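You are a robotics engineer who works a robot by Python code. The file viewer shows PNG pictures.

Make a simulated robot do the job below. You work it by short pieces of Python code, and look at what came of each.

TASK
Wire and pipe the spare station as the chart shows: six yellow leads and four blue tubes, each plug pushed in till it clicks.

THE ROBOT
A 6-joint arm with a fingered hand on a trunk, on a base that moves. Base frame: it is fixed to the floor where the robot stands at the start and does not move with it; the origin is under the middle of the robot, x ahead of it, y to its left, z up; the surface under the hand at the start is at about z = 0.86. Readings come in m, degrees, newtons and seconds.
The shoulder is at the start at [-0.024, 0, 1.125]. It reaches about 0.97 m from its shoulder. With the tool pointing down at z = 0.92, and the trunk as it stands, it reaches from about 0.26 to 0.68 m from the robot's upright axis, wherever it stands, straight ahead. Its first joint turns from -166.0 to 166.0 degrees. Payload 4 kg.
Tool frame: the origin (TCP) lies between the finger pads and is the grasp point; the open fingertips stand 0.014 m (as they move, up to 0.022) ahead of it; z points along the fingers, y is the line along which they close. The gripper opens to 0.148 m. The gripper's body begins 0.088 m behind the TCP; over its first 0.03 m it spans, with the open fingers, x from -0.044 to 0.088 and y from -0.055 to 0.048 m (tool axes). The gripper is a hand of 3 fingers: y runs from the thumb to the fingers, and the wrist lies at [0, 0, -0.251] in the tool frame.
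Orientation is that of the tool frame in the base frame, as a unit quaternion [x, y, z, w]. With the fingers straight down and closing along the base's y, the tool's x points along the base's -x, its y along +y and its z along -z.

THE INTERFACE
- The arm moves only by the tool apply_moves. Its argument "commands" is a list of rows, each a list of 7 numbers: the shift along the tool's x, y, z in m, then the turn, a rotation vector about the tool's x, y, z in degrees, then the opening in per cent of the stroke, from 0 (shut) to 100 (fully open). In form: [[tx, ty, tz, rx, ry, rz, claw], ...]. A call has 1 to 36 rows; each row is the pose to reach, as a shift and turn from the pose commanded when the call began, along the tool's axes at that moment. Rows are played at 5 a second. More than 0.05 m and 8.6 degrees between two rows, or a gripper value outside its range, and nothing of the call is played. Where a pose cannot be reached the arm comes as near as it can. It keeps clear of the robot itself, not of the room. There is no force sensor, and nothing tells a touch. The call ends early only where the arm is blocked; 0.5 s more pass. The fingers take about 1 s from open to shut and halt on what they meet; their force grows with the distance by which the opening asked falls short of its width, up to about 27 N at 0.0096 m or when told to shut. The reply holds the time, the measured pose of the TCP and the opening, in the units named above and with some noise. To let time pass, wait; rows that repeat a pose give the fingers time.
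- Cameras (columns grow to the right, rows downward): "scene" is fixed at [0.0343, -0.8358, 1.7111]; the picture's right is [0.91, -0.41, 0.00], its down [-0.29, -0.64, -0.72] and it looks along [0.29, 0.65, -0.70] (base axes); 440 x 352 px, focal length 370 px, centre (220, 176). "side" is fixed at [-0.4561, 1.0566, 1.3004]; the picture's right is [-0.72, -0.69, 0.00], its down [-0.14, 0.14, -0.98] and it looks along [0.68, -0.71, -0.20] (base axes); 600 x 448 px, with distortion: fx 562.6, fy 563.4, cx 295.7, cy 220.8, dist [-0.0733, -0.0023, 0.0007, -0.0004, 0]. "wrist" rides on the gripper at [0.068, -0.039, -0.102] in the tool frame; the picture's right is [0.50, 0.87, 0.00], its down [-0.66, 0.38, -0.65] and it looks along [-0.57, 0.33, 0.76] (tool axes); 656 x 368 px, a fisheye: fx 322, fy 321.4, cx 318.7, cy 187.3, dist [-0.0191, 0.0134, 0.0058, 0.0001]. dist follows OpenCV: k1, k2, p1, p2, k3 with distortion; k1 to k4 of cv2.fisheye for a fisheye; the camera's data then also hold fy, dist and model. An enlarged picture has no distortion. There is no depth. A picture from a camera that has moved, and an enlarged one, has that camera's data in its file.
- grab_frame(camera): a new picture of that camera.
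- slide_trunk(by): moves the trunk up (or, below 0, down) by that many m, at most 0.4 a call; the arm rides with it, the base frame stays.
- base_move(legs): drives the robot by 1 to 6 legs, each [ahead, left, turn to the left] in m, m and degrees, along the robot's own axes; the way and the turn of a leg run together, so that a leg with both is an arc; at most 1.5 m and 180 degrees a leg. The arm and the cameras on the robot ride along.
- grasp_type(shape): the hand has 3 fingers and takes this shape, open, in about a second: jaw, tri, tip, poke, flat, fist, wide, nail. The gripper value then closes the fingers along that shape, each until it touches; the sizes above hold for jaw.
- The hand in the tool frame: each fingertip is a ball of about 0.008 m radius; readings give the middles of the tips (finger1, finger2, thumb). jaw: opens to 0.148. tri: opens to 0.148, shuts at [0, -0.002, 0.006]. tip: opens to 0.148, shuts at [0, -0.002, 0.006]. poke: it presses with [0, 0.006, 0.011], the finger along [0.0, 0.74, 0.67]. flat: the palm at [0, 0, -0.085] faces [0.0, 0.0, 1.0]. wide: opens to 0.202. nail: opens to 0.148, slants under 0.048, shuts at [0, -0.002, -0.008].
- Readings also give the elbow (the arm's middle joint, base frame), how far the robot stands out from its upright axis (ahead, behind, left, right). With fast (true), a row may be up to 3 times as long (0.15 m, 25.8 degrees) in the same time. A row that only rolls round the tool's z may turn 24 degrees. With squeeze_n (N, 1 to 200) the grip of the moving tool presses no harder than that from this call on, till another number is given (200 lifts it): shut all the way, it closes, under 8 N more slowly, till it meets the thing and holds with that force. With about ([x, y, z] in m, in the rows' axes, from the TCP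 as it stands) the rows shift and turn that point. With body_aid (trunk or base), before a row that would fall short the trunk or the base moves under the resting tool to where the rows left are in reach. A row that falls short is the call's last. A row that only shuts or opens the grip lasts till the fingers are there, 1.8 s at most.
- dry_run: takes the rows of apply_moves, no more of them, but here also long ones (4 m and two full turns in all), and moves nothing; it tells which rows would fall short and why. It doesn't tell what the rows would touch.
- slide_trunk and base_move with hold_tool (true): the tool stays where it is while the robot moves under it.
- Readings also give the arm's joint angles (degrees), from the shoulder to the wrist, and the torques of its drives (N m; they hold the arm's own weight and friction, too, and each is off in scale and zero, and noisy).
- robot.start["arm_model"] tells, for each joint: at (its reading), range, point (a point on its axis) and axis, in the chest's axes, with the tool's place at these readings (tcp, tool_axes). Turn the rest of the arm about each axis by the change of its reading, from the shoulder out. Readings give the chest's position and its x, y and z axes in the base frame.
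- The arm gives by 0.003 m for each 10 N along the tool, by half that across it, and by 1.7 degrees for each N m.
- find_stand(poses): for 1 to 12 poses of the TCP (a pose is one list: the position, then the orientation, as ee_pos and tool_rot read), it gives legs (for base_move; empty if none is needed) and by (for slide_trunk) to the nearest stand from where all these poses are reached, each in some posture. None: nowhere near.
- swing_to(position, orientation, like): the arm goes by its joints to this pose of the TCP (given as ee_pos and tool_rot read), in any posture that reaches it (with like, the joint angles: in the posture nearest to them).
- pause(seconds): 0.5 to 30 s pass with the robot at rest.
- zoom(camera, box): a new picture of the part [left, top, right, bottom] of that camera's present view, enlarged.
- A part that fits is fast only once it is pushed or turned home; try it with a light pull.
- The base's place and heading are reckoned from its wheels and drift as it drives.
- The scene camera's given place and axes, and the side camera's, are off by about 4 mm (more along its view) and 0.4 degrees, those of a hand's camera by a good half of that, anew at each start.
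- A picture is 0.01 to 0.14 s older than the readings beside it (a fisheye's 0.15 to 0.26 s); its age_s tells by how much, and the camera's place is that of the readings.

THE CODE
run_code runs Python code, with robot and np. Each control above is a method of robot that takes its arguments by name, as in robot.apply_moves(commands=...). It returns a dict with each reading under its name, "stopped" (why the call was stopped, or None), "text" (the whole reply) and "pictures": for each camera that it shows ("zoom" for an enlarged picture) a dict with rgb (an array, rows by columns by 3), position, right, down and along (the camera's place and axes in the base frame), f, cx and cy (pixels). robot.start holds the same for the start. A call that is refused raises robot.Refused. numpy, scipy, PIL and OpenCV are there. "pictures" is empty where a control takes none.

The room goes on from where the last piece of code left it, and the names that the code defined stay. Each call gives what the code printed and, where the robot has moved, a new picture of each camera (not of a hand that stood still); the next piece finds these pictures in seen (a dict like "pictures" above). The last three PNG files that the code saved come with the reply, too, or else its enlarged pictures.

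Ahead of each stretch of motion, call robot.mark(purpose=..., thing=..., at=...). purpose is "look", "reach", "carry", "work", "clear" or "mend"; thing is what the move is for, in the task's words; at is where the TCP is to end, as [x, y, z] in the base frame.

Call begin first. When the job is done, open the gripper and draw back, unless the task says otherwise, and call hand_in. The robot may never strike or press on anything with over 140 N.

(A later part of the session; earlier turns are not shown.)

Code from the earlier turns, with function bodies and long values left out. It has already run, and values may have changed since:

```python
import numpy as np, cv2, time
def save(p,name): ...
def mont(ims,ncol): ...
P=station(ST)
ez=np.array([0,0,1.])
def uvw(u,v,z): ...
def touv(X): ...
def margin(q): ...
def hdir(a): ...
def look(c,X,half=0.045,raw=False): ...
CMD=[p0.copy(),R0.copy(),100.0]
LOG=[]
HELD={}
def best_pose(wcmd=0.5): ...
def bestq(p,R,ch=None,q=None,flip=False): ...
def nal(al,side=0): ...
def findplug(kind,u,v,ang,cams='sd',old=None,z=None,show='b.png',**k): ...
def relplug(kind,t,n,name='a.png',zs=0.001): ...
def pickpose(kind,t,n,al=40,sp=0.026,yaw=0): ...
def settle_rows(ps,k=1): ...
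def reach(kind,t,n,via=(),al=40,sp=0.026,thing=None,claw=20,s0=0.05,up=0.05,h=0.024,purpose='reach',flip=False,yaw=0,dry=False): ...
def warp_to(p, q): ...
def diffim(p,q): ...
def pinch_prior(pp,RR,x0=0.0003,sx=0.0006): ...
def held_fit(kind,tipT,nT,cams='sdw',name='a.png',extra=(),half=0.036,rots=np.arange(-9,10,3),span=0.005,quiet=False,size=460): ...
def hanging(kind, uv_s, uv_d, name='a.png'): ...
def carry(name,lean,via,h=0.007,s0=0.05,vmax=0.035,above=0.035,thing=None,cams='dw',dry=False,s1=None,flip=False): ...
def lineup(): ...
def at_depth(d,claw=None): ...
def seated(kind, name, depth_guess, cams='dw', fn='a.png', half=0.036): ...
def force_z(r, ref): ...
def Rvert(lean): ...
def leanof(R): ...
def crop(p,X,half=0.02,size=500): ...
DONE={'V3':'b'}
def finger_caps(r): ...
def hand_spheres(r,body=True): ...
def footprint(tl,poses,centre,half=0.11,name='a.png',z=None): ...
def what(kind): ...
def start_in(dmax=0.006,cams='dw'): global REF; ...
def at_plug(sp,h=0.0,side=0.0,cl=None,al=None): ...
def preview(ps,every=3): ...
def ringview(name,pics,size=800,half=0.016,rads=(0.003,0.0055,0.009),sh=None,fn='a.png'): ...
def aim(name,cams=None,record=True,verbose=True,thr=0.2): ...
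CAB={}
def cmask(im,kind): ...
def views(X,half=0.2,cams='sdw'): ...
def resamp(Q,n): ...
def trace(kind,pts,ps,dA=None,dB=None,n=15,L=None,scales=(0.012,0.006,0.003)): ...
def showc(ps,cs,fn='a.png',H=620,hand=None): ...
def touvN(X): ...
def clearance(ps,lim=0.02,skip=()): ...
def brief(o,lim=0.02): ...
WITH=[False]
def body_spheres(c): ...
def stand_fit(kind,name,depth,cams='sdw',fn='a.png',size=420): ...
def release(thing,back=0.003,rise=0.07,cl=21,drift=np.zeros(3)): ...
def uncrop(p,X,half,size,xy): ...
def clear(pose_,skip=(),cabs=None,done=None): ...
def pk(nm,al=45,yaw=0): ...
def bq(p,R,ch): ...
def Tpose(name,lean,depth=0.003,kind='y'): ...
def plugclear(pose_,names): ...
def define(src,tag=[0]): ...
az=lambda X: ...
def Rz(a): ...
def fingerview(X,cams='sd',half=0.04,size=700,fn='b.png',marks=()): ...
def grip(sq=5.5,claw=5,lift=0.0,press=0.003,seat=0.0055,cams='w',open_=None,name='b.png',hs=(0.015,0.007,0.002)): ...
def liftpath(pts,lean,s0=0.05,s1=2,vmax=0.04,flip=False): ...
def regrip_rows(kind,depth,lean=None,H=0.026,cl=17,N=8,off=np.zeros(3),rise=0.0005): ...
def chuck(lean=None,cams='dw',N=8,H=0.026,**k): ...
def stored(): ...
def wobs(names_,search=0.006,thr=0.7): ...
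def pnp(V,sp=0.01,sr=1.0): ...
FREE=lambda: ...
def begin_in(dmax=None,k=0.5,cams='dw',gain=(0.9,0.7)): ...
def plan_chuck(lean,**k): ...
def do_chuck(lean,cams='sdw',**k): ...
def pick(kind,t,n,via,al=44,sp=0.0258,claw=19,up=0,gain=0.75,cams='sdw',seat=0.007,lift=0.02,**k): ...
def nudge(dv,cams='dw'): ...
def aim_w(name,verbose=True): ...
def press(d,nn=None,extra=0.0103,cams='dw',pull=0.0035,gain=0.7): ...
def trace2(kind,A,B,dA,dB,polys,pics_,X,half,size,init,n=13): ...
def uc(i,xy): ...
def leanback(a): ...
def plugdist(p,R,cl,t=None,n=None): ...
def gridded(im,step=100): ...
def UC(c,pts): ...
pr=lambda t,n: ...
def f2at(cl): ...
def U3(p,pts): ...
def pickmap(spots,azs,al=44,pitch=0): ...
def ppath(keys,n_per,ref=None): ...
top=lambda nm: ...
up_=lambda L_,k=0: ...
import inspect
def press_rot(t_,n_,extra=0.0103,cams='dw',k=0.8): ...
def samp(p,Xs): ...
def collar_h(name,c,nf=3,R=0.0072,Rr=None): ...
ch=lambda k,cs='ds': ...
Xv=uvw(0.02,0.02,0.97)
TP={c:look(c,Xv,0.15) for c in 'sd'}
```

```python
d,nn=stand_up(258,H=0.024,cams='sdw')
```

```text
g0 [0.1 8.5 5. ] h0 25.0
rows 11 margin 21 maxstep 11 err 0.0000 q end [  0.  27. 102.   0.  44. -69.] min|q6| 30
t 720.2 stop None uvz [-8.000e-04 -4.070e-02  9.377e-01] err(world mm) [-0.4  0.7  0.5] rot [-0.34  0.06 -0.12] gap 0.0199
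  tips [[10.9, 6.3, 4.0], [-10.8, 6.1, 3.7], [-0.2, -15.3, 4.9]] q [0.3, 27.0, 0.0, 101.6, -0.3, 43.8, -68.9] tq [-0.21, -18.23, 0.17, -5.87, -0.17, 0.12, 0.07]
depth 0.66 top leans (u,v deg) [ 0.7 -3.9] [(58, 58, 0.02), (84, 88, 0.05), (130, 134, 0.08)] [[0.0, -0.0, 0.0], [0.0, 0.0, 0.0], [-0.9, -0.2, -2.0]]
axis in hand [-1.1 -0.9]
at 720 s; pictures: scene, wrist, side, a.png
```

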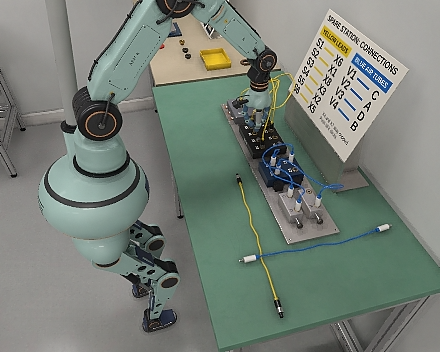

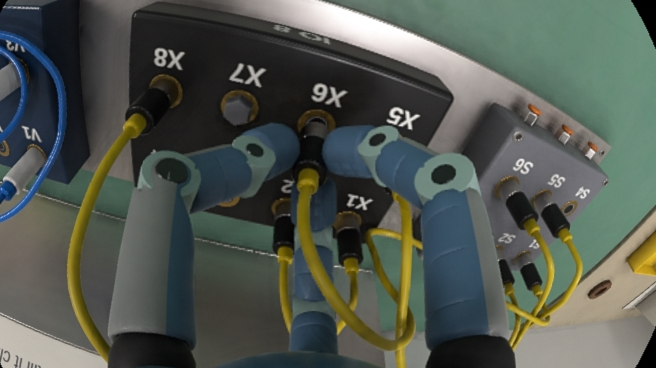

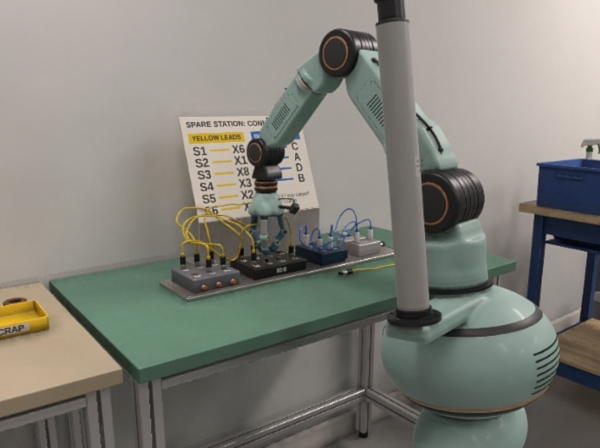

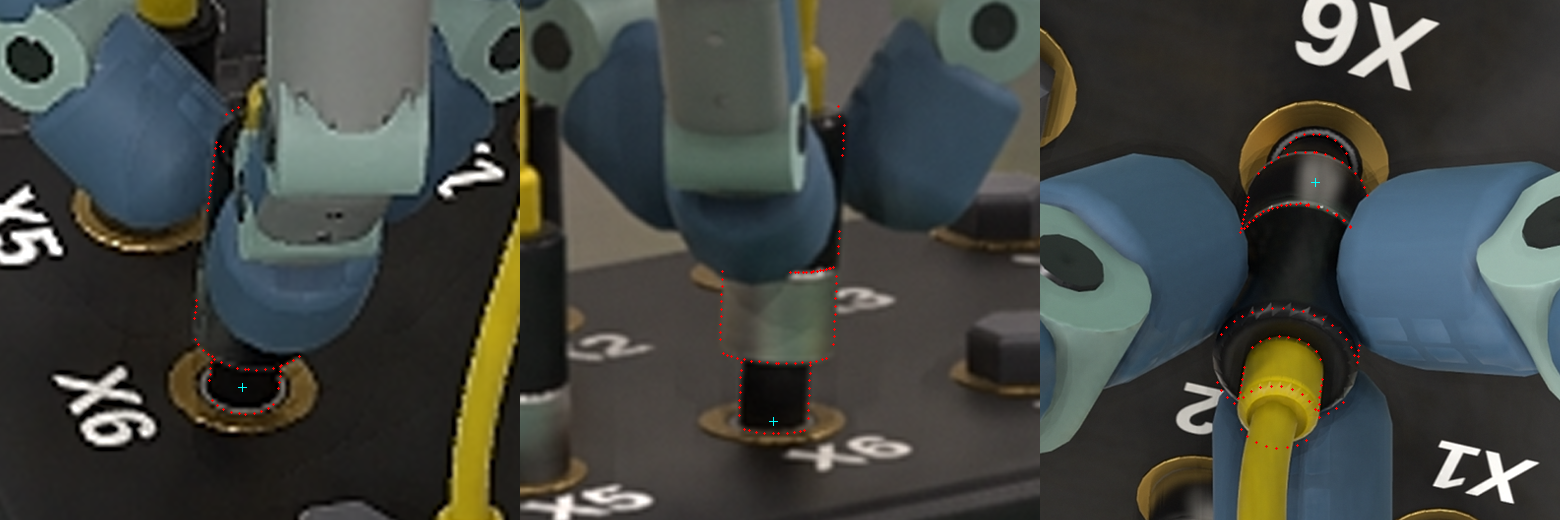

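```python
d,nn=shut()
```

```text
t 721.0 stop None uvz [-7.000e-04 -4.070e-02  9.376e-01] err(world mm) [-0.3  0.7  0.4] rot [-0.34  0.06 -0.12] gap 0.0197
  tips [[9.5, 6.1, 3.7], [-8.9, 5.3, 3.5], [0.3, -13.7, 3.5]] q [0.3, 27.0, 0.0, 101.6, -0.2, 43.7, -68.9] tq [-0.58, -18.88, 0.08, -5.61, 0.04, 0.05, 0.07]
depth -0.02 top leans (u,v deg) [ 0.1 -4. ] [(51, 51, 0.06), (87, 89, 0.09), (109, 113, 0.1)] [[0.0, -0.0, -0.0], [0.0, 0.0, 0.0], [-0.6, -0.1, -2.4]]
at 721 s; pictures: scene, wrist, side, a.png
```

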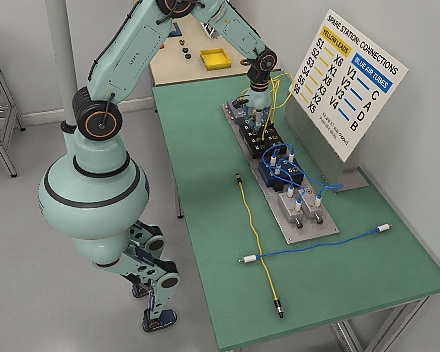

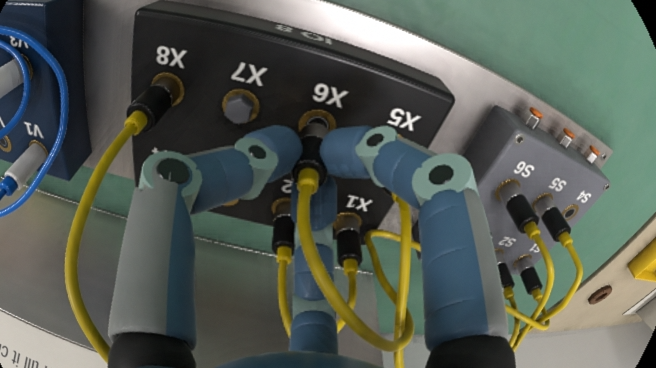

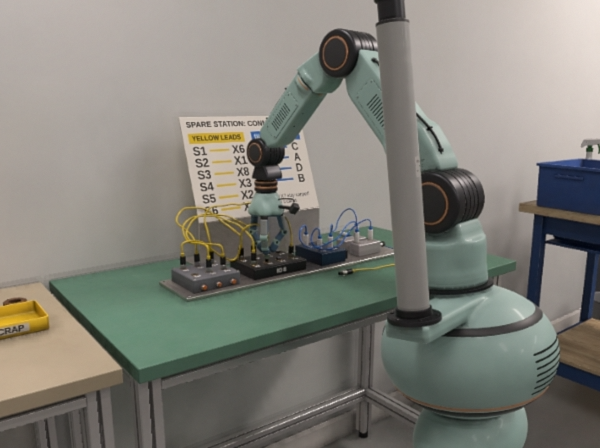

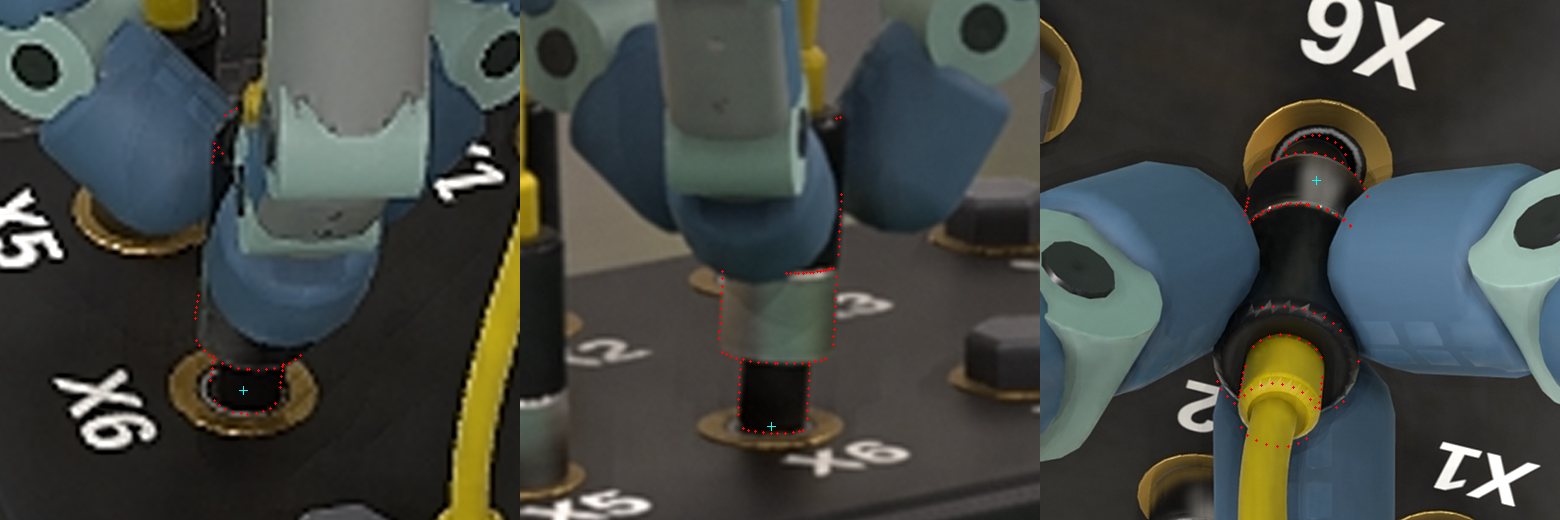

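```python
pp,RR=best_pose(0.6); t_=P['X6']+nn*d; held_fit('y',RR.T@(t_-pp),RR.T@nn,cams='sdw',extra=[P['X6']],rots=(-3,0,3),span=0.004); e=aim('X6')
print([ (round(r['time_s'],1),r['finger_gap'],np.round(np.array(r['fingertips'])*1000,1).tolist()) for r in LOG[-4:]])
```

```text
tip [ 0.2  0.3 38.3] alpha -3.9 side 0.1 tilt 3.8 sp 21.7 off [ 0.2 -9.8  0.7] [(59, 60, 0.01), (93, 110, 0.09), (108, 113, 0.07)] score [3.9, 4.2, 4.1] shifts [[1.4, 0.2, 1.2], [0.8, 0.5, 1.7], [0.0, -0.0, -0.0]]
[('s', 0.77, [-0.0, -0.0, -0.0], [0.7, -0.4, -0.2]), ('d', 0.68, [0.0, 0.1, -0.1], [0.1, -0.2, 0.4]), ('w', 0.53, [-1.6, -0.2, -0.9], [0.8, -0.5, -0.5])]
tip - socket (u,v,z mm) [ 0.65 -0.59  0.14] sd [0.13 0.13 0.13]
[(709.9, 0.0214, [[13.4, 6.1, 3.8], [-13.1, 5.5, 3.3], [0.0, -14.0, 3.4]]), (713.2, 0.0214, [[13.4, 6.1, 3.8], [-13.1, 5.5, 3.3], [0.0, -14.0, 3.4]]), (720.2, 0.0199, [[10.9, 6.3, 4.0], [-10.8, 6.1, 3.7], [-0.2, -15.3, 4.9]]), (721.0, 0.0197, [[9.5, 6.1, 3.7], [-8.9, 5.3, 3.5], [0.3, -13.7, 3.5]])]
at 721 s; pictures: a.png
```

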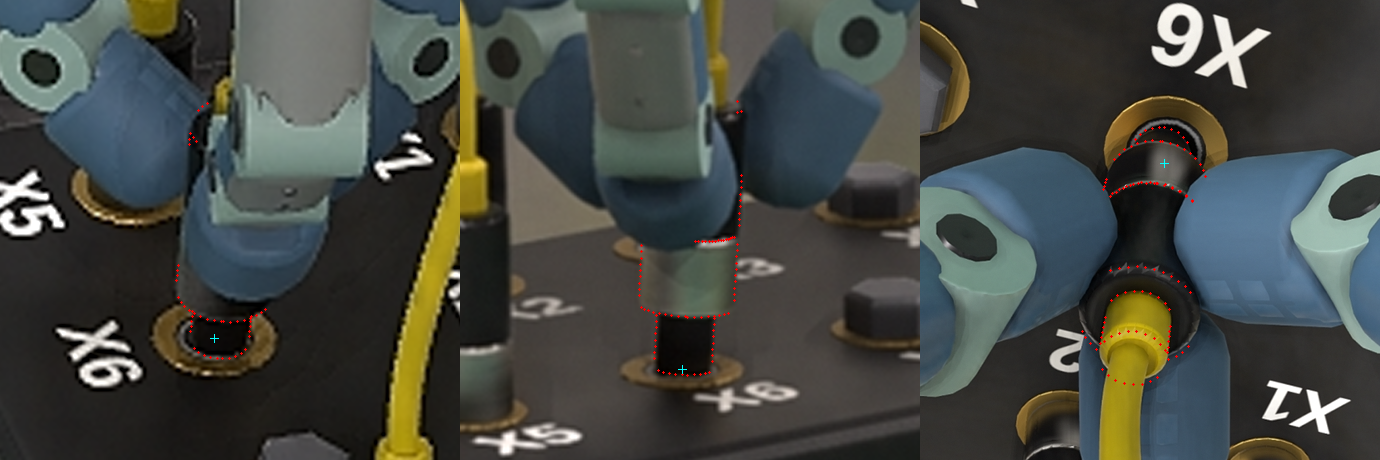

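```python
define('''
def press_rot(e,n_,extra=0.0103,cams='sdw',k=0.8,g=0.9):
    kind=HELD['kind']; name=HELD['name']; t_=P[name]+e; p0,R0_=CMD[0].copy(),CMD[1].copy(); rv=np.cross(n_,-ez)*k; travel=NOSE[kind]+e[2]; D_=travel+extra; rows=[]
    for kk,f_ in ((0.0,0.6),(0.05,0.9),(0.13,1),(0.26,1),(0.45,1),(0.67,1),(0.84,1),(0.95,1),(1.0,1)):
        Q_=Rot.from_rotvec(rv*f_).as_matrix(); rows.append((t_+Q_@(p0-t_)-ez*D_*kk-e*[1,1,0]*g,Q_@R0_,2))
    mark('work',what(kind)+' into '+name,rows[-1][0]+ez*extra); z0=pose(LAST[0])[0][2]
    r=go(rows); print('push force',force_z(r,INS['ref']),'hand moved %.1f'%((z0-r['ee_pos'][2])*1000)); return light_pull(name,cams)
''')
print(press_rot(e,HELD['nw']))
```

```text
t 722.9 stop None uvz [ 8.000e-04 -3.800e-02  9.259e-01] err(world mm) [1.4 0.6 9.1] rot [-0.13 -0.18 -0.25] gap 0.0203
  tips [[9.5, 6.1, 3.7], [-9.3, 5.9, 1.9], [0.3, -13.7, 3.5]] q [-1.4, 29.0, 0.0, 100.6, -4.5, 43.9, -64.0] tq [-0.84, -8.77, 0.28, -1.04, 0.17, -0.29, -0.02]
push force [-1.  -1.1 19.5] hand moved 11.7
depth 9.93 top leans (u,v deg) [0.5 0.6] [(22, 22, 0.02), (52, 53, 0.03), (106, 110, 0.12)] [[0.0, -0.0, -0.0], [0.0, 0.0, 0.0], [-3.2, -0.7, -3.2]]
NOT HOME?
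(np.float64(0.00993012245788183), None)
at 723 s; pictures: scene, wrist, side, a.png
```

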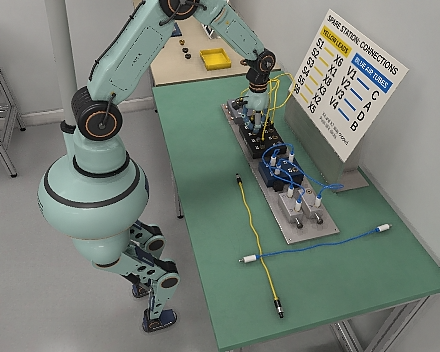

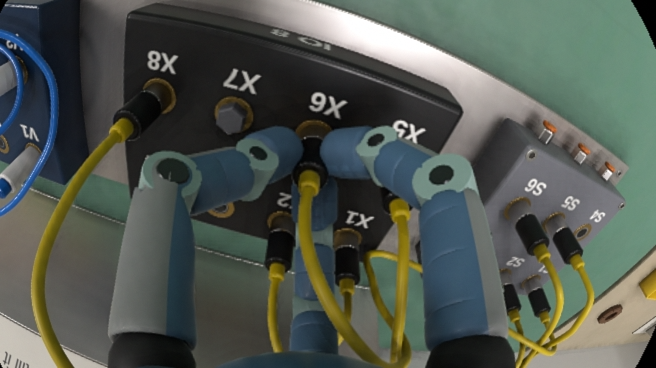

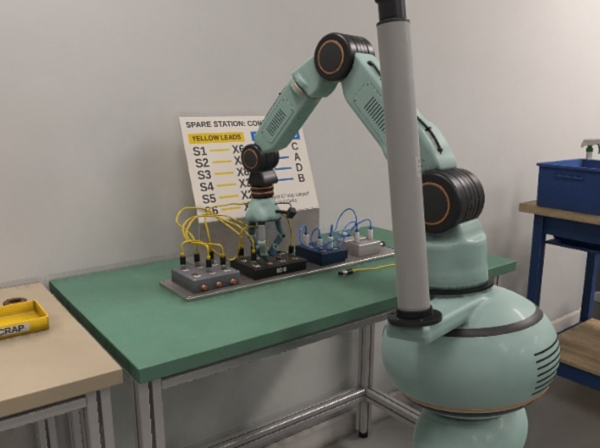

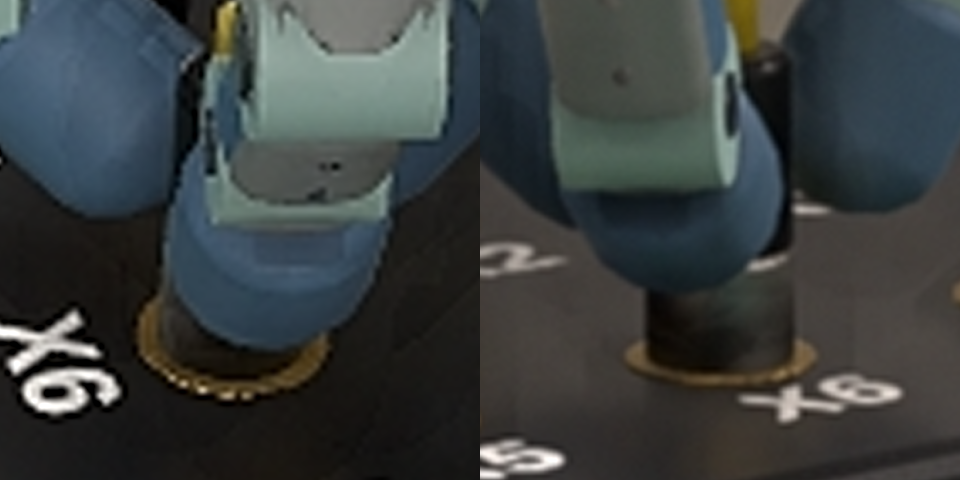

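```python
define(inspect.getsource(light_pull).replace("<0.0195","<0.017"))
print(light_pull('X6','sd',pull=0.0018))
Xv=uvw(0.03,-0.03,0.98); TP={c:look(c,Xv,0.15) for c in 'sd'}
save(mont([gridded(crop(TP[c],Xv,0.13,950)) for c in 'sd'],2),'b.png')
```

```text
depth 9.93 top leans (u,v deg) [0.7 0.5] [(22, 22, 0.01), (52, 53, 0.01)] [[-0.0, 0.0, -0.0], [0.0, 0.0, 0.0]]
t 724.3 stop None uvz [ 7.000e-04 -3.930e-02  9.272e-01] err(world mm) [ 1.1 -0.7 -1.4] rot [-0.07  0.16 -0.26] gap 0.0198
  tips [[9.5, 6.1, 3.7], [-9.3, 6.1, 2.9], [0.3, -13.7, 3.5]] q [-1.3, 28.7, 0.0, 100.6, -4.3, 44.4, -64.2] tq [-0.25, -23.42, -0.07, -8.04, -0.06, 0.1, 0.03]
pull force [-0.1 -0.6 -9.3]
depth 9.90 top leans (u,v deg) [-0.5  1. ] [(33, 33, 0.01), (67, 73, 0.02)] [[-0.0, -0.0, -0.0], [0.0, 0.0, 0.0]]
(np.float64(0.009925665484701529), np.float64(0.009903419976348471))
at 724 s; pictures: scene, wrist, side, a.png, b.png
```

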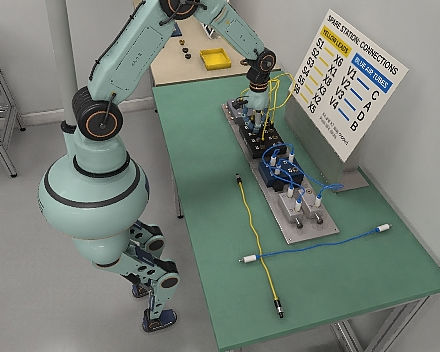

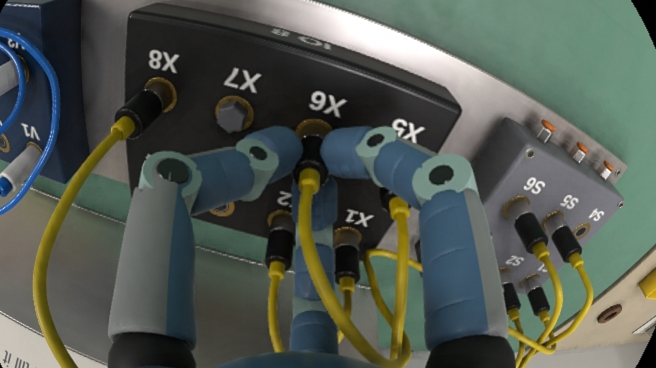

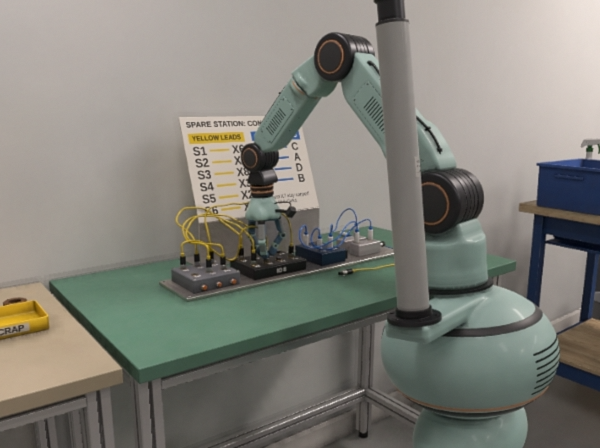

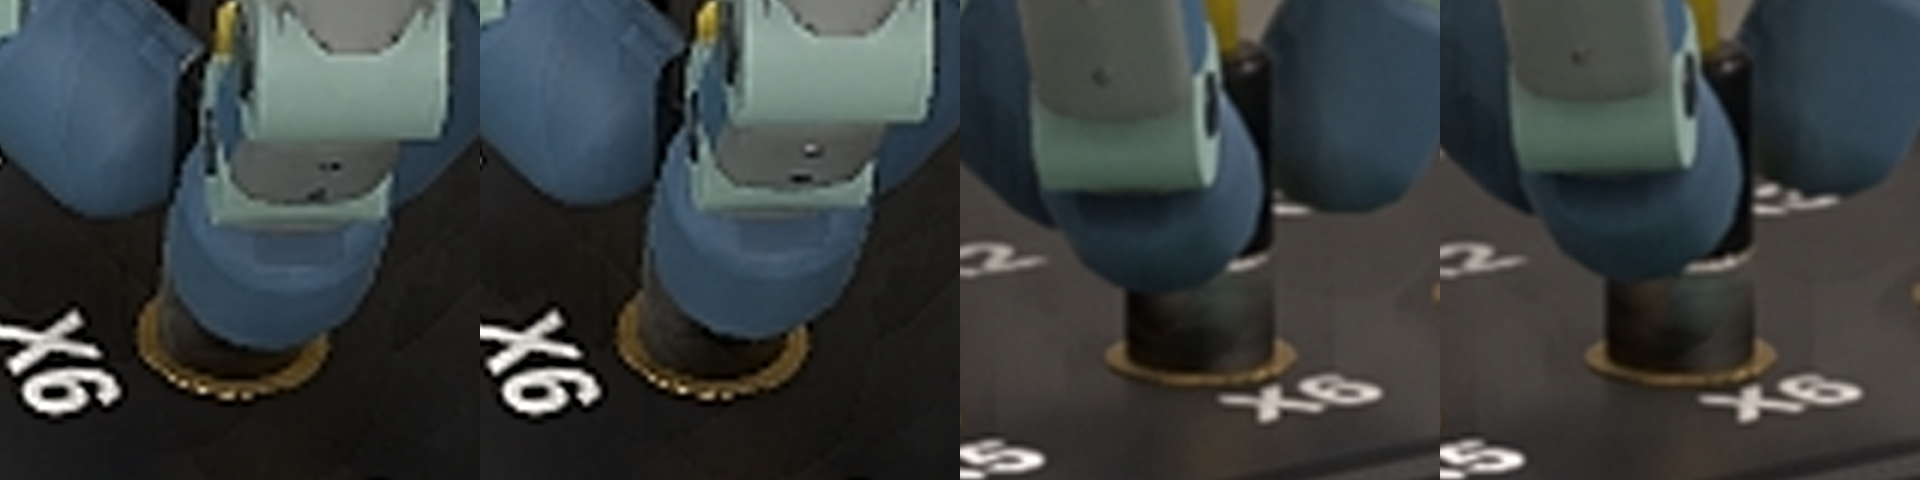

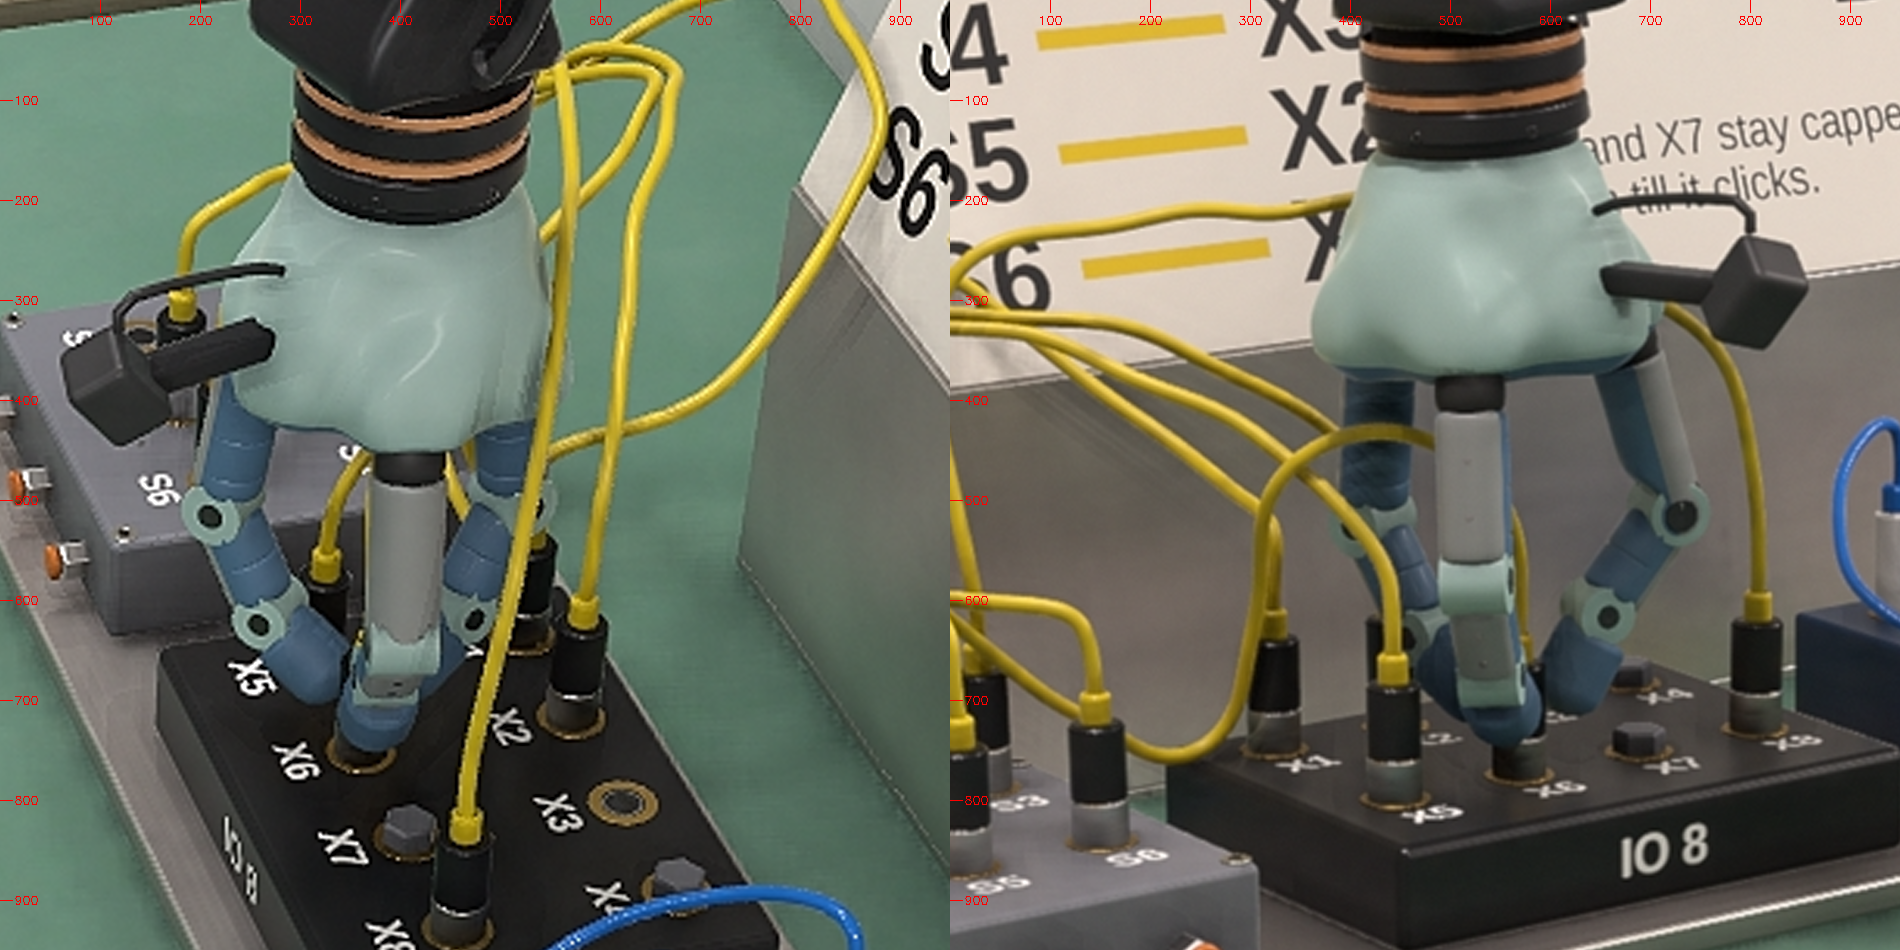

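```python
DONE['X6']='y'; WITH[0]=False
Xv=uvw(0.03,-0.33,0.94); TP={c:look(c,Xv,0.17) for c in 'sd'}
save(mont([gridded(crop(TP[c],Xv,0.15,950)) for c in 'sd'],2),'a.png')
tN,nN,i1=findplug('b',-0.203,-0.517,180,cams='s',show=None); tF,nF,i2=findplug('b',0.262,-0.516,0,cams='s',show=None); save(mont(i1+i2,2),'b.png')
print(touv(P['A']),touv(P['V2']))
leanmap('A','b'); leanmap('V2','b')
```

```text
tip uv [-0.2033 -0.517   0.8669] ang 179.7 pitch -0.3 [(175, 175, 0.02)] score 5.1
tip uv [ 0.2584 -0.5135  0.8672] ang 5.8 pitch 0.2 [(171, 173, 0.0)] score 4.7
[ 0.062      -0.362       0.90652166] [ 0.062      -0.26        0.90652166]
A 45(m20 q6 95): chart -39, stand -18 | cV4 -7
  60(m36 q6 79): chart -34, stand -18 | cV4 -8
  75(m49 q6 66): chart -26, stand -18 | cV4 -8
  90(m52 q6 53): stand -1, chart -1 | cV4 -10
  105(m48 q6 40): cyl 13, pC 24 | cV4 -4
  120(m39 q6 28): cyl 13, pV4 24 | cV4 -8
  135(m33 q6 18): cyl 13, pC 27 | cV1 -5
  165(m25 q6 17): pC -1, cyl 13 | cV3 -9
  180(m34 q6 26): pC -15, cyl 13 | cV1 -5
  195(m40 q6 36): pC -1, cyl 13 | cV3 2
  210(m49 q6 47): pD 1, cyl 13 | cV4 5
  225(m48 q6 59): pD -7, cyl 13 | cV3 -9
  240(m44 q6 71): pD 8, pB 11 | cV3 11
  255(m32 q6 83): pB -2, cyl 13 | cV4 5
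  270(m17 q6 98): pB -16, cyl 13 | cV4 -4
V2 45(m19 q6 96): chart -39, stand -18 | cV1 12
  60(m32 q6 83): chart -34, stand -18 | cV1 12
  75(m43 q6 71): chart -26, stand -18 | cV1 4
  90(m46 q6 59): pV1 -16, stand -1 | cV1 -1
  105(m46 q6 47): pV1 -6, V 13 | cV1 -11
  120(m37 q6 36): pV1 3, V 13 | cV3 -2
  135(m30 q6 26): pV3 -2, pV1 11 | cV3 -3
  150(m17 q6 19): pV3 -13, pV1 10 | cV3 -8
  180(m25 q6 22): pV4 -15, pV1 6 | cV4 -5
  195(m29 q6 30): pV4 -1, pV1 8 | cV1 -10
  210(m36 q6 40): pV1 11, V 13 | cV1 -6
  225(m44 q6 50): V 13, pV1 15 | cV1 -11
  240(m43 q6 61): V 13, pV1 18 | cV1 3
  255(m41 q6 72): V 13, sol 20 | cV4 -4
  270(m31 q6 84): V 13, sol 20 | cV4 -9
  285(m19 q6 96): V 13, sol 20 | cV4 1
  300(m5 q6 110): chart 10, stand 11 | cV4 2
at 724 s; pictures: a.png, b.png
```

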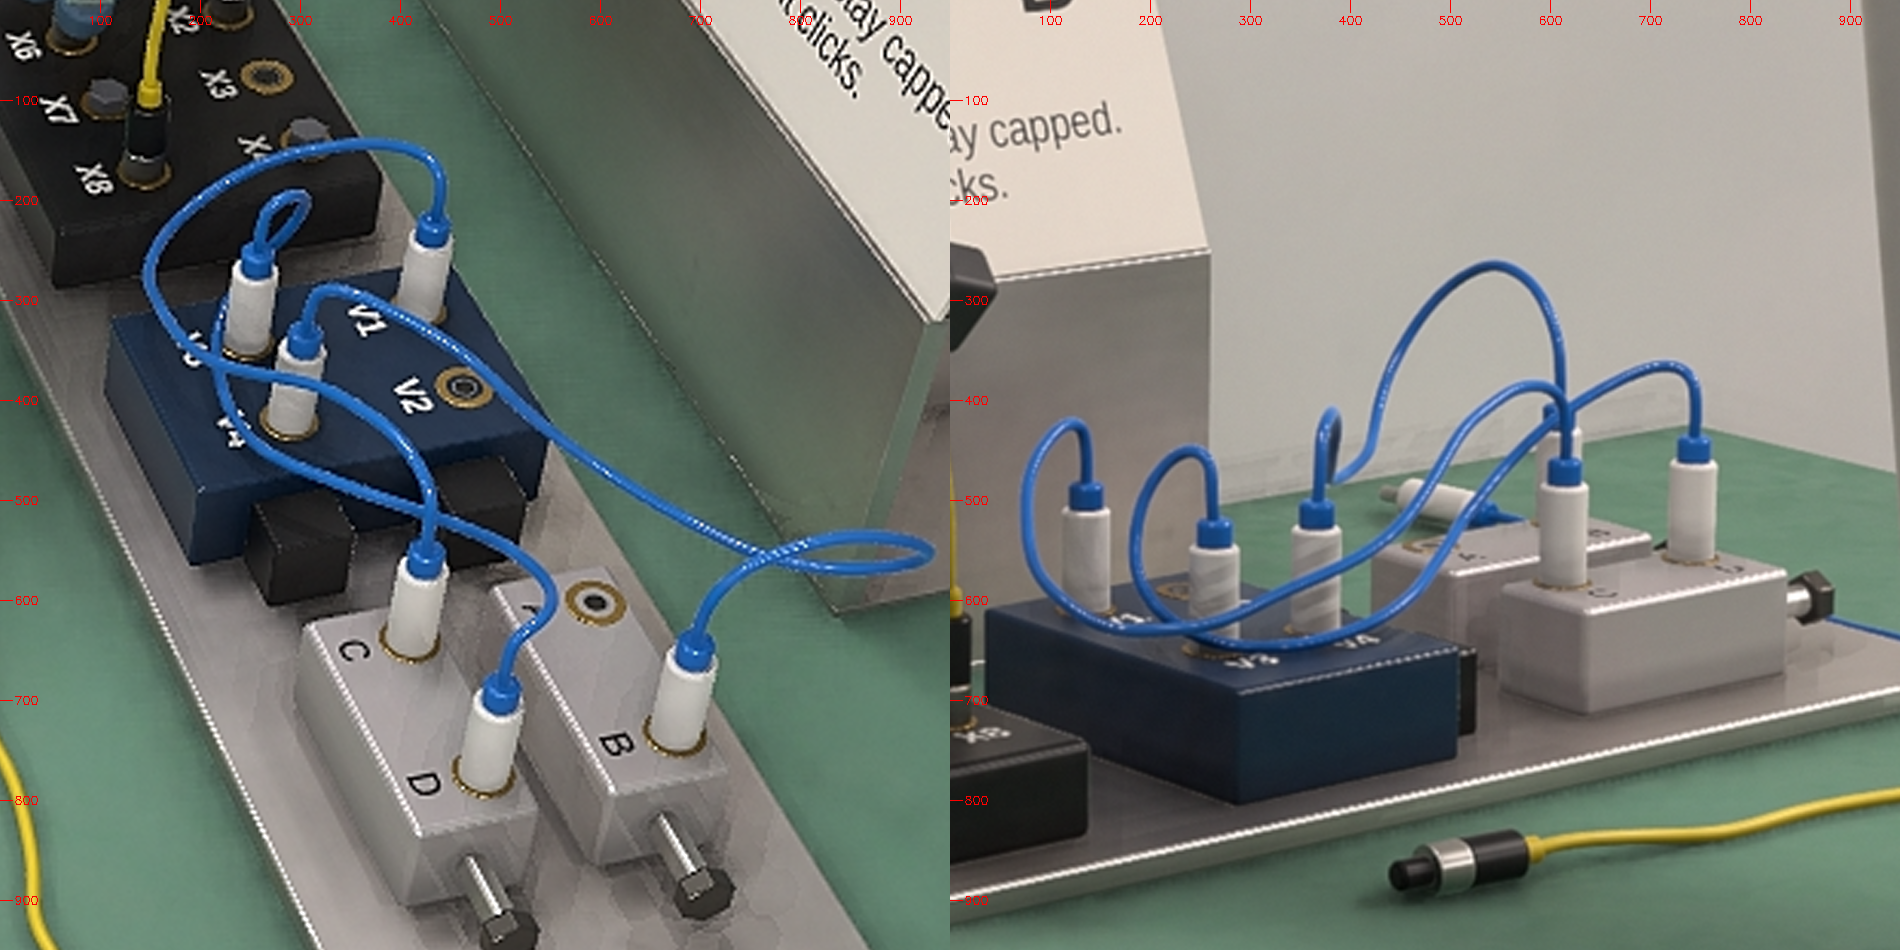

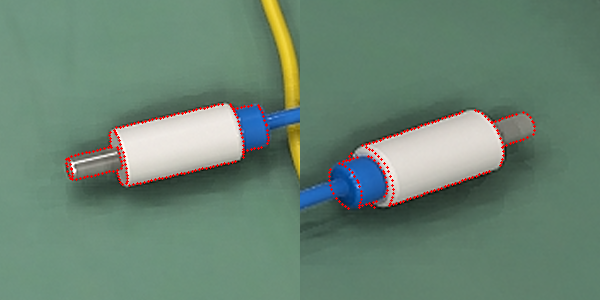

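```python
leanmap('A','b',leans=range(225,260,5))
DONE['A']='b'; leanmap('V2','b',leans=range(215,290,5)); DONE.pop('A')
for nm in ('A','V2'):
  for cl in range(180,315,15):
    R_=Rvert(cl); p_=P[nm]+ez*0.031; print(nm,'chuck',cl,brief(clear((p_,R_,19)),0.022))
for t_,n_ in ((tN,nN),(tF,nF)):
    pg,R,pin,nh=pickpose('b',t_,n_,44,0.026); q=bestq(pg,R); print(None if q is None else (q.round(0).tolist(),round(margin(q))),brief(clear((pg,R,19)),0.04),touv(pg+R@[0,0,-0.251]).round(3))
print(touvN(CAB['V4'][::6]).round(3).tolist()); print(touvN(CAB['V3'][::6]).round(3).tolist()); print(touvN(CAB['V1'][::6]).round(3).tolist())
```

```text
A 225(m48 q6 59): pD -7, cyl 13 | cV3 -9
  230(m47 q6 63): pD -3, cyl 13 | cV3 -2
  235(m47 q6 67): pD 2, cyl 13 | cV3 4
  240(m44 q6 71): pD 8, pB 11 | cV3 11
  245(m40 q6 75): pB 7, cyl 13 | cV3 11
  250(m36 q6 79): pB 2, cyl 13 | cV4 9
  255(m32 q6 83): pB -2, cyl 13 | cV4 5
V2 215(m39 q6 43): pV1 12, V 13 | cV1 -6
  220(m42 q6 46): V 13, pV1 14 | cV1 -9
  225(m44 q6 50): V 13, pV1 15 | cV1 -11
  230(m44 q6 54): V 13, pV1 16 | cV1 -7
  235(m43 q6 57): V 13, pV1 17 | cV1 -1
  240(m43 q6 61): V 13, pV1 18 | cV1 3
  245(m42 q6 65): V 13, pV1 19 | cV4 2
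  250(m41 q6 68): V 13, sol 20 | cV4 -1
  255(m41 q6 72): V 13, pA 17 | cV4 -4
  260(m39 q6 76): pA 13, V 13 | cV4 -7
  265(m35 q6 80): pA 9, V 13 | cV4 -9
  270(m31 q6 84): pA 8, V 13 | cV4 -9
  275(m27 q6 88): pA 9, V 13 | cV4 -5
  280(m23 q6 92): pA 13, V 13 | cV4 -2
  285(m19 q6 96): V 13, pA 17 | cV4 1
A chuck 180 cV4 -5 cV3 -3 cV1 5 pC 13 pB 14 cyl 16
A chuck 195 cV3 -5 cV4 -4 cV1 14 pC 16 cyl 16
A chuck 210 cV3 -4 cV4 -3 cyl 16 pC 22
A chuck 225 cV4 -2 cV3 -1 cyl 16
A chuck 240 cV4 -4 cV3 8 cyl 16 pB 17
A chuck 255 cV4 -6 pB 11 cV3 11 cyl 16 cV1 17
A chuck 270 cV4 -6 cV3 3 pB 8 cV1 9 cyl 16 pC 18
A chuck 285 cV4 -6 cV3 -4 cV1 3 pB 11 pC 11 cyl 16
A chuck 300 cV3 -8 cV4 -5 cV1 4 pC 8 cyl 16 pB 17
V2 chuck 180 cV4 -0 pV1 3 cV1 9 pV4 13 V 16
V2 chuck 195 cV4 -7 pV1 -5 cV1 -1 pV4 16 V 16
V2 chuck 210 cV1 -11 pV1 -10 cV4 -9 V 16 pV4 22
V2 chuck 225 cV4 -8 pV1 -5 cV1 -1 V 16 cV3 21
V2 chuck 240 cV4 -4 pV1 3 cV1 9 cV3 13 V 16
V2 chuck 255 cV4 2 cV3 9 pV1 11 V 16 cV1 18 pV3 21
V2 chuck 270 cV4 9 cV3 12 V 16 pV1 18 pV4 18 pV3 19
V2 chuck 285 cV4 9 pV4 11 pV1 11 V 16 cV1 18 cV3 21
V2 chuck 300 cV4 -2 pV1 3 pV4 8 cV1 9 V 16
([46.0, 62.0, 61.0, -21.0, 90.0, -31.0], 25) table -2 [ 0.015 -0.518  1.054]
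([46.0, 68.0, 48.0, 63.0, 38.0, 95.0], 46) table -2 [ 0.041 -0.536  1.054]
[[-0.0, -0.26, 0.947], [0.004, -0.263, 0.968], [0.021, -0.283, 0.969], [0.038, -0.301, 0.958], [0.055, -0.315, 0.942], [0.074, -0.331, 0.931], [0.089, -0.354, 0.928], [0.103, -0.374, 0.935], [0.122, -0.393, 0.942], [0.132, -0.41, 0.954], [0.118, -0.414, 0.975], [0.099, -0.424, 0.987], [0.09, -0.435, 0.985], [0.077, -0.42, 0.977], [0.063, -0.416, 0.966]]
[[-0.0, -0.22, 0.947], [0.005, -0.217, 0.966], [0.019, -0.211, 0.955], [0.014, -0.202, 0.933], [-0.002, -0.205, 0.916], [-0.013, -0.225, 0.909], [-0.019, -0.249, 0.909], [-0.017, -0.274, 0.911], [-0.009, -0.297, 0.918], [0.002, -0.318, 0.926], [0.014, -0.339, 0.934], [0.021, -0.36, 0.945], [0.023, -0.383, 0.955], [0.018, -0.405, 0.965], [0.004, -0.418, 0.965]]
[[0.062, -0.22, 0.947], [0.062, -0.215, 0.966], [0.053, -0.194, 0.962], [0.037, -0.178, 0.952], [0.017, -0.166, 0.942], [-0.005, -0.168, 0.933], [-0.024, -0.184, 0.934], [-0.033, -0.206, 0.94], [-0.037, -0.229, 0.949], [-0.037, -0.253, 0.957], [-0.028, -0.275, 0.964], [-0.013, -0.294, 0.969], [-0.004, -0.315, 0.973], [-0.003, -0.339, 0.978], [-0.001, -0.357, 0.966]]
at 724 s; pictures: none, as the robot has not moved
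```

```python
p0,R0=CMD[0].copy(),CMD[1].copy(); a=hdir(240)
st=[(p0-ez*0.002,R0,19),(p0-ez*0.001,R0,19),(p0+ez*0.013,R0,19),(p0+ez*0.040+a*0.005,R0,19),(p0+ez*0.068+a*0.014,R0,19),(p0+ez*0.09+hdir(222)*0.035,R0,19)]
ps=leave_reach(st,'b',tN,nN,[uvw(-0.1,-0.15,1.04),uvw(-0.155,-0.38,1.01)],al=44,s0=0.08,dry=True)
```

```text
rows 23 margin 19 maxstep 10 err 0.0000 q end [ 46.  60.  61. -21.  92. -32.] min|q6| 44
clear mm(row): cS3 -16(3) cS1 -3(0) pX6 7(0) X 10(0) cS5 11(2) pX2 12(0) pX5 12(0) cX1 13(0) pX1 18(0) cX5 18(2)
forearm mm(row):  | last elbow [-0.212 -0.323  1.249] wrist [ 0.019 -0.518  1.078]
at 724 s; pictures: none, as the robot has not moved
```

```python
r=leave_reach(st,'b',tN,nN,[uvw(-0.1,-0.15,1.04),uvw(-0.155,-0.38,1.01)],al=44,s0=0.08,dry=False)
if r and not r['stopped']: out=take(cams='sw',seat=0.0075)
```

```text
rows 23 margin 19 maxstep 10 err 0.0000 q end [ 46.  60.  61. -21.  92. -32.] min|q6| 44
clear mm(row): cS3 -16(3) cS1 -3(0) pX6 7(0) X 10(0) cS5 11(2) pX2 12(0) pX5 12(0) cX1 13(0) pX1 18(0) cX5 18(2)
forearm mm(row):  | last elbow [-0.212 -0.323  1.249] wrist [ 0.019 -0.518  1.078]
rows 6 margin 43 maxstep 4 err 0.0000 q end [  1.  17. 104.  -3.  53. -68.] min|q6| 44
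rows 17 margin 19 maxstep 10 err 0.0000 q end [ 46.  60.  61. -21.  92. -32.] min|q6| 53
t 730.4 stop None uvz [-0.1609 -0.5175  0.9054] err(world mm) [ 0.1 -0.3  1.4] rot [-0.01  0.11 -0.09] gap 0.028
  tips [[19.3, 10.9, 5.8], [-19.6, 11.3, 6.2], [0.6, -21.7, 5.4]] q [46.4, 59.9, 0.0, 60.3, -21.2, 92.8, -32.0] tq [1.87, -25.11, 0.36, -5.82, -0.37, 0.69, 0.06]
hand camera: shift uvz [-0.2  0.2  0.4] ang -179.4 [(108, 112, 0.05)] score 4.3
rows 7 margin 24 maxstep 2 err 0.0000 q end [ 46.  62.  61. -21.  89. -31.] min|q6| 89
t 732.7 stop None uvz [-0.1647 -0.5177  0.8755] err(world mm) [ 0.4 -0.7  2.7] rot [0.01 0.11 0.07] gap 0.0138
  tips [[13.1, 5.0, 5.3], [-13.8, 3.8, 5.1], [0.0, -12.4, 4.7]] q [46.1, 62.2, 0.0, 61.1, -21.6, 89.7, -31.3] tq [1.3, -21.07, 0.07, -5.66, 0.36, -0.1, 0.04]
table force [-0.7 -0.9  5.7]
t 734.0 stop None uvz [-0.1654 -0.5176  0.9019] err(world mm) [-0.3 -0.5  1.6] rot [-0.03  0.08  0.  ] gap 0.0133
  tips [[12.8, 6.0, 4.8], [-14.2, 6.1, 4.8], [0.7, -10.6, 3.4]] q [46.3, 59.3, 0.0, 62.3, -21.6, 91.1, -32.1] tq [2.36, -24.18, 0.07, -5.75, -0.37, 0.87, 0.04]
tip [ -0.  -18.8  36.2] alpha 39.4 side -0.2 tilt 85.4 sp 27.0 off [ 0.1 -1.2 -1. ] [(133, 135, 0.04), (106, 114, 0.1)] score [3.8, 4.3] shifts [[0.3, -0.4, 0.2], [-0.0, -0.0, -0.0]]
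at 734 s; pictures: scene, wrist, side, a.png, b.png
```

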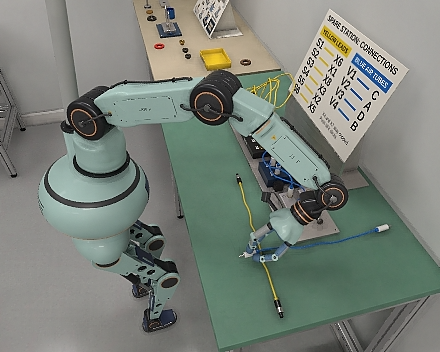

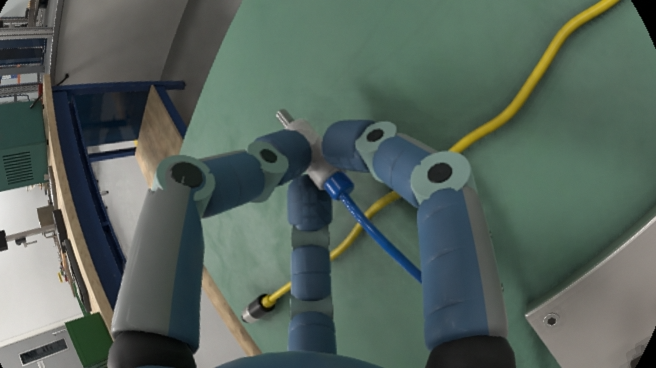

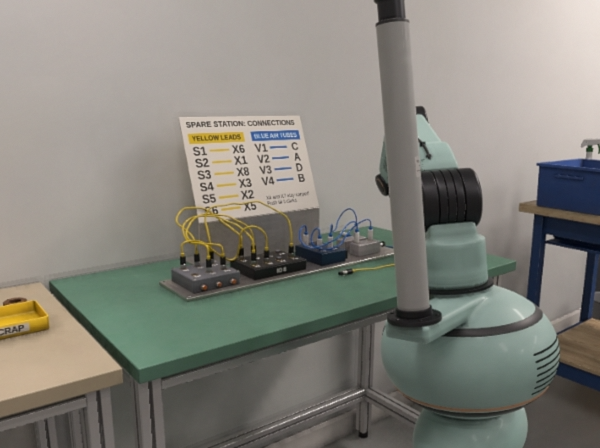

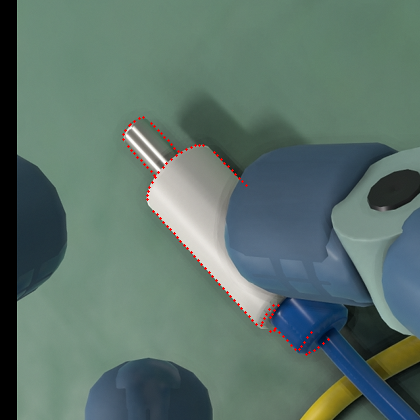

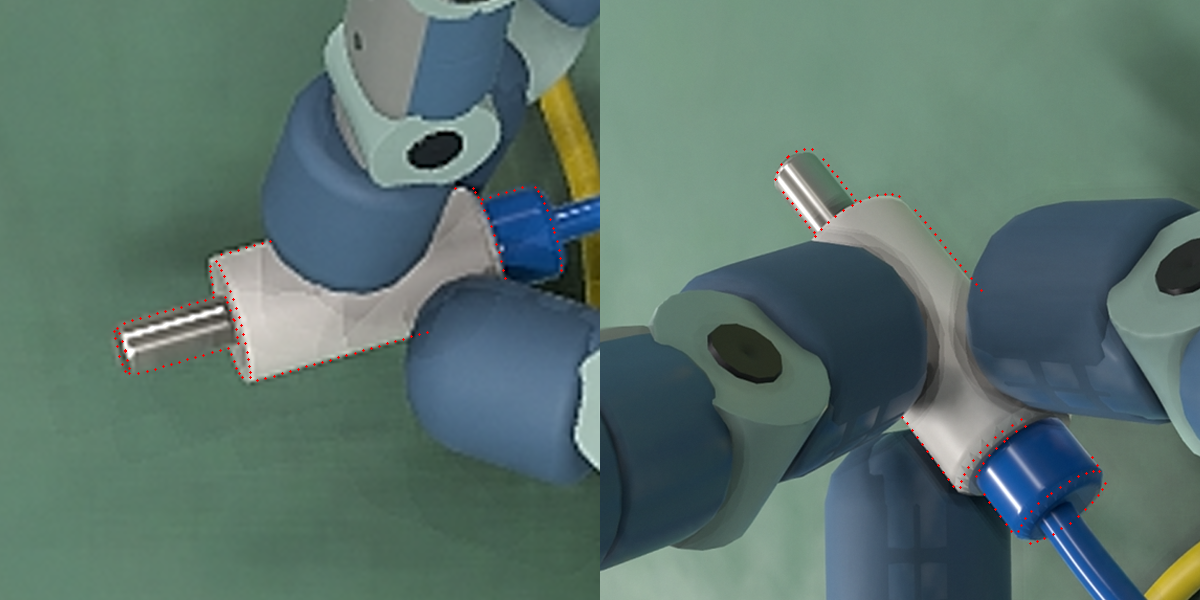

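```python
leans('A',[236,240,244],[225,235,245])
keys=[(uvw(-0.125,-0.51,0.96),Rhand(184,26,4)),(uvw(-0.07,-0.485,1.04),Rhand(200,3,20)),(uvw(0.0,-0.445,1.08),Rhand(222,20,222)),(uvw(0.05,-0.385,1.055),Rhand(238,35,239))]
ps=carryk('A',241,keys,above=0.03,back=0.003,dry=True)
```

```text
lean 236 ([48.0, 47.0, 78.0, 50.0, 66.0, -123.0], 49) pD 5 cV3 5 cV4 12 cV1 14 cyl 14 pB 14
lean 240 ([48.0, 48.0, 74.0, 48.0, 69.0, -124.0], 46) pD 10 cV3 10 pB 11 cV4 12 cV1 14 cyl 14
lean 244 ([48.0, 50.0, 71.0, 46.0, 73.0, -125.0], 42) pB 7 cV3 12 cV4 13 cyl 14 cV1 14 pD 14
chuck 225 cV4 -3 cV3 -1 cyl 15 | high cV3 5 cV4 6
chuck 235 cV4 -5 cV3 4 cyl 15 pB 19 | high cV4 4 cV3 9
chuck 245 cV4 -6 cV3 11 pB 14 cyl 15 | high cV4 4
rows 18 margin 27 maxstep 8 err 0.0000 q end [  48.   48.   73.   48.   71. -124.] min|q6| 63
clear mm(row): cV3 6(16) cyl 7(17) pB 12(17) pD 15(17) cV4 15(16) cV1 20(17)
forearm mm(row):  | last elbow [-0.242 -0.307  1.32 ] wrist [-0.018 -0.509  1.147]
0 tip [-0.2   -0.517  0.898] nose az -179 pitch -8 hand lean 1/42 low 0.894 cam [-0.12  -0.443  1.022]
3 tip [-0.162 -0.512  0.951] nose az -174 pitch -30 hand lean 6/21 low 0.961 cam [-0.139 -0.436  1.096]
6 tip [-0.105 -0.498  1.   ] nose az -160 pitch -47 hand lean 19/3 low 1.020 cam [-0.143 -0.434  1.147]
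9 tip [-0.041 -0.474  1.027] nose az -144 pitch -64 hand lean 213/13 low 1.048 cam [-0.129 -0.445  1.164]
12 tip [ 0.021 -0.424  1.021] nose az -131 pitch -79 hand lean 232/28 low 1.040 cam [-0.091 -0.448  1.139]
15 tip [ 0.06  -0.366  0.95 ] nose az -125 pitch -90 hand lean 241/39 low 0.967 cam [-0.057 -0.427  1.049]
17 tip [ 0.062 -0.362  0.914] nose az -168 pitch -90 hand lean 241/39 low 0.931 cam [-0.055 -0.424  1.012]
at 734 s; pictures: none, as the robot has not moved
```

```python
r=carryk('A',241,keys,above=0.03,back=0.003,cams='dw')
ps_=views(uvw(0.08,-0.40,0.94),0.18,'sd'); showc(ps_,[],'b.png',H=600)
```

```text
rows 18 margin 27 maxstep 8 err 0.0000 q end [  48.   48.   73.   48.   71. -124.] min|q6| 63
t 738.1 stop None uvz [ 0.0585 -0.3693  0.9541] err(world mm) [0.5 0.1 0.7] rot [-0.04  0.1   0.21] gap 0.0139
  tips [[12.8, 6.0, 4.8], [-14.2, 6.1, 4.8], [0.1, -8.9, 4.4]] q [48.3, 47.9, 0.0, 73.0, 47.3, 71.1, -123.4] tq [2.48, -23.25, 0.35, -6.32, 0.6, 0.37, 0.04]
tip [  0.5 -18.8  35.6] alpha 40.3 side 0.3 tilt 1.0 sp 26.6 off [ 0.4 -1.  -0.8] [(111, 111, 0.01), (92, 118, 0.06)] score [2.9, 3.0] shifts [[1.6, 1.4, -0.4], [-0.0, 0.0, 0.0]]
[('d', 0.2, [4.3, 3.6, -0.1], [-3.3, -2.3, 7.7]), ('w', 0.96, [-0.4, -0.3, -0.6], [-0.1, 0.3, 8.6])]
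tip - socket (u,v,z mm) [0.99 0.85 7.55] sd [0.32 0.16 0.28]
at 739 s; pictures: scene, wrist, side, a.png, b.png
```

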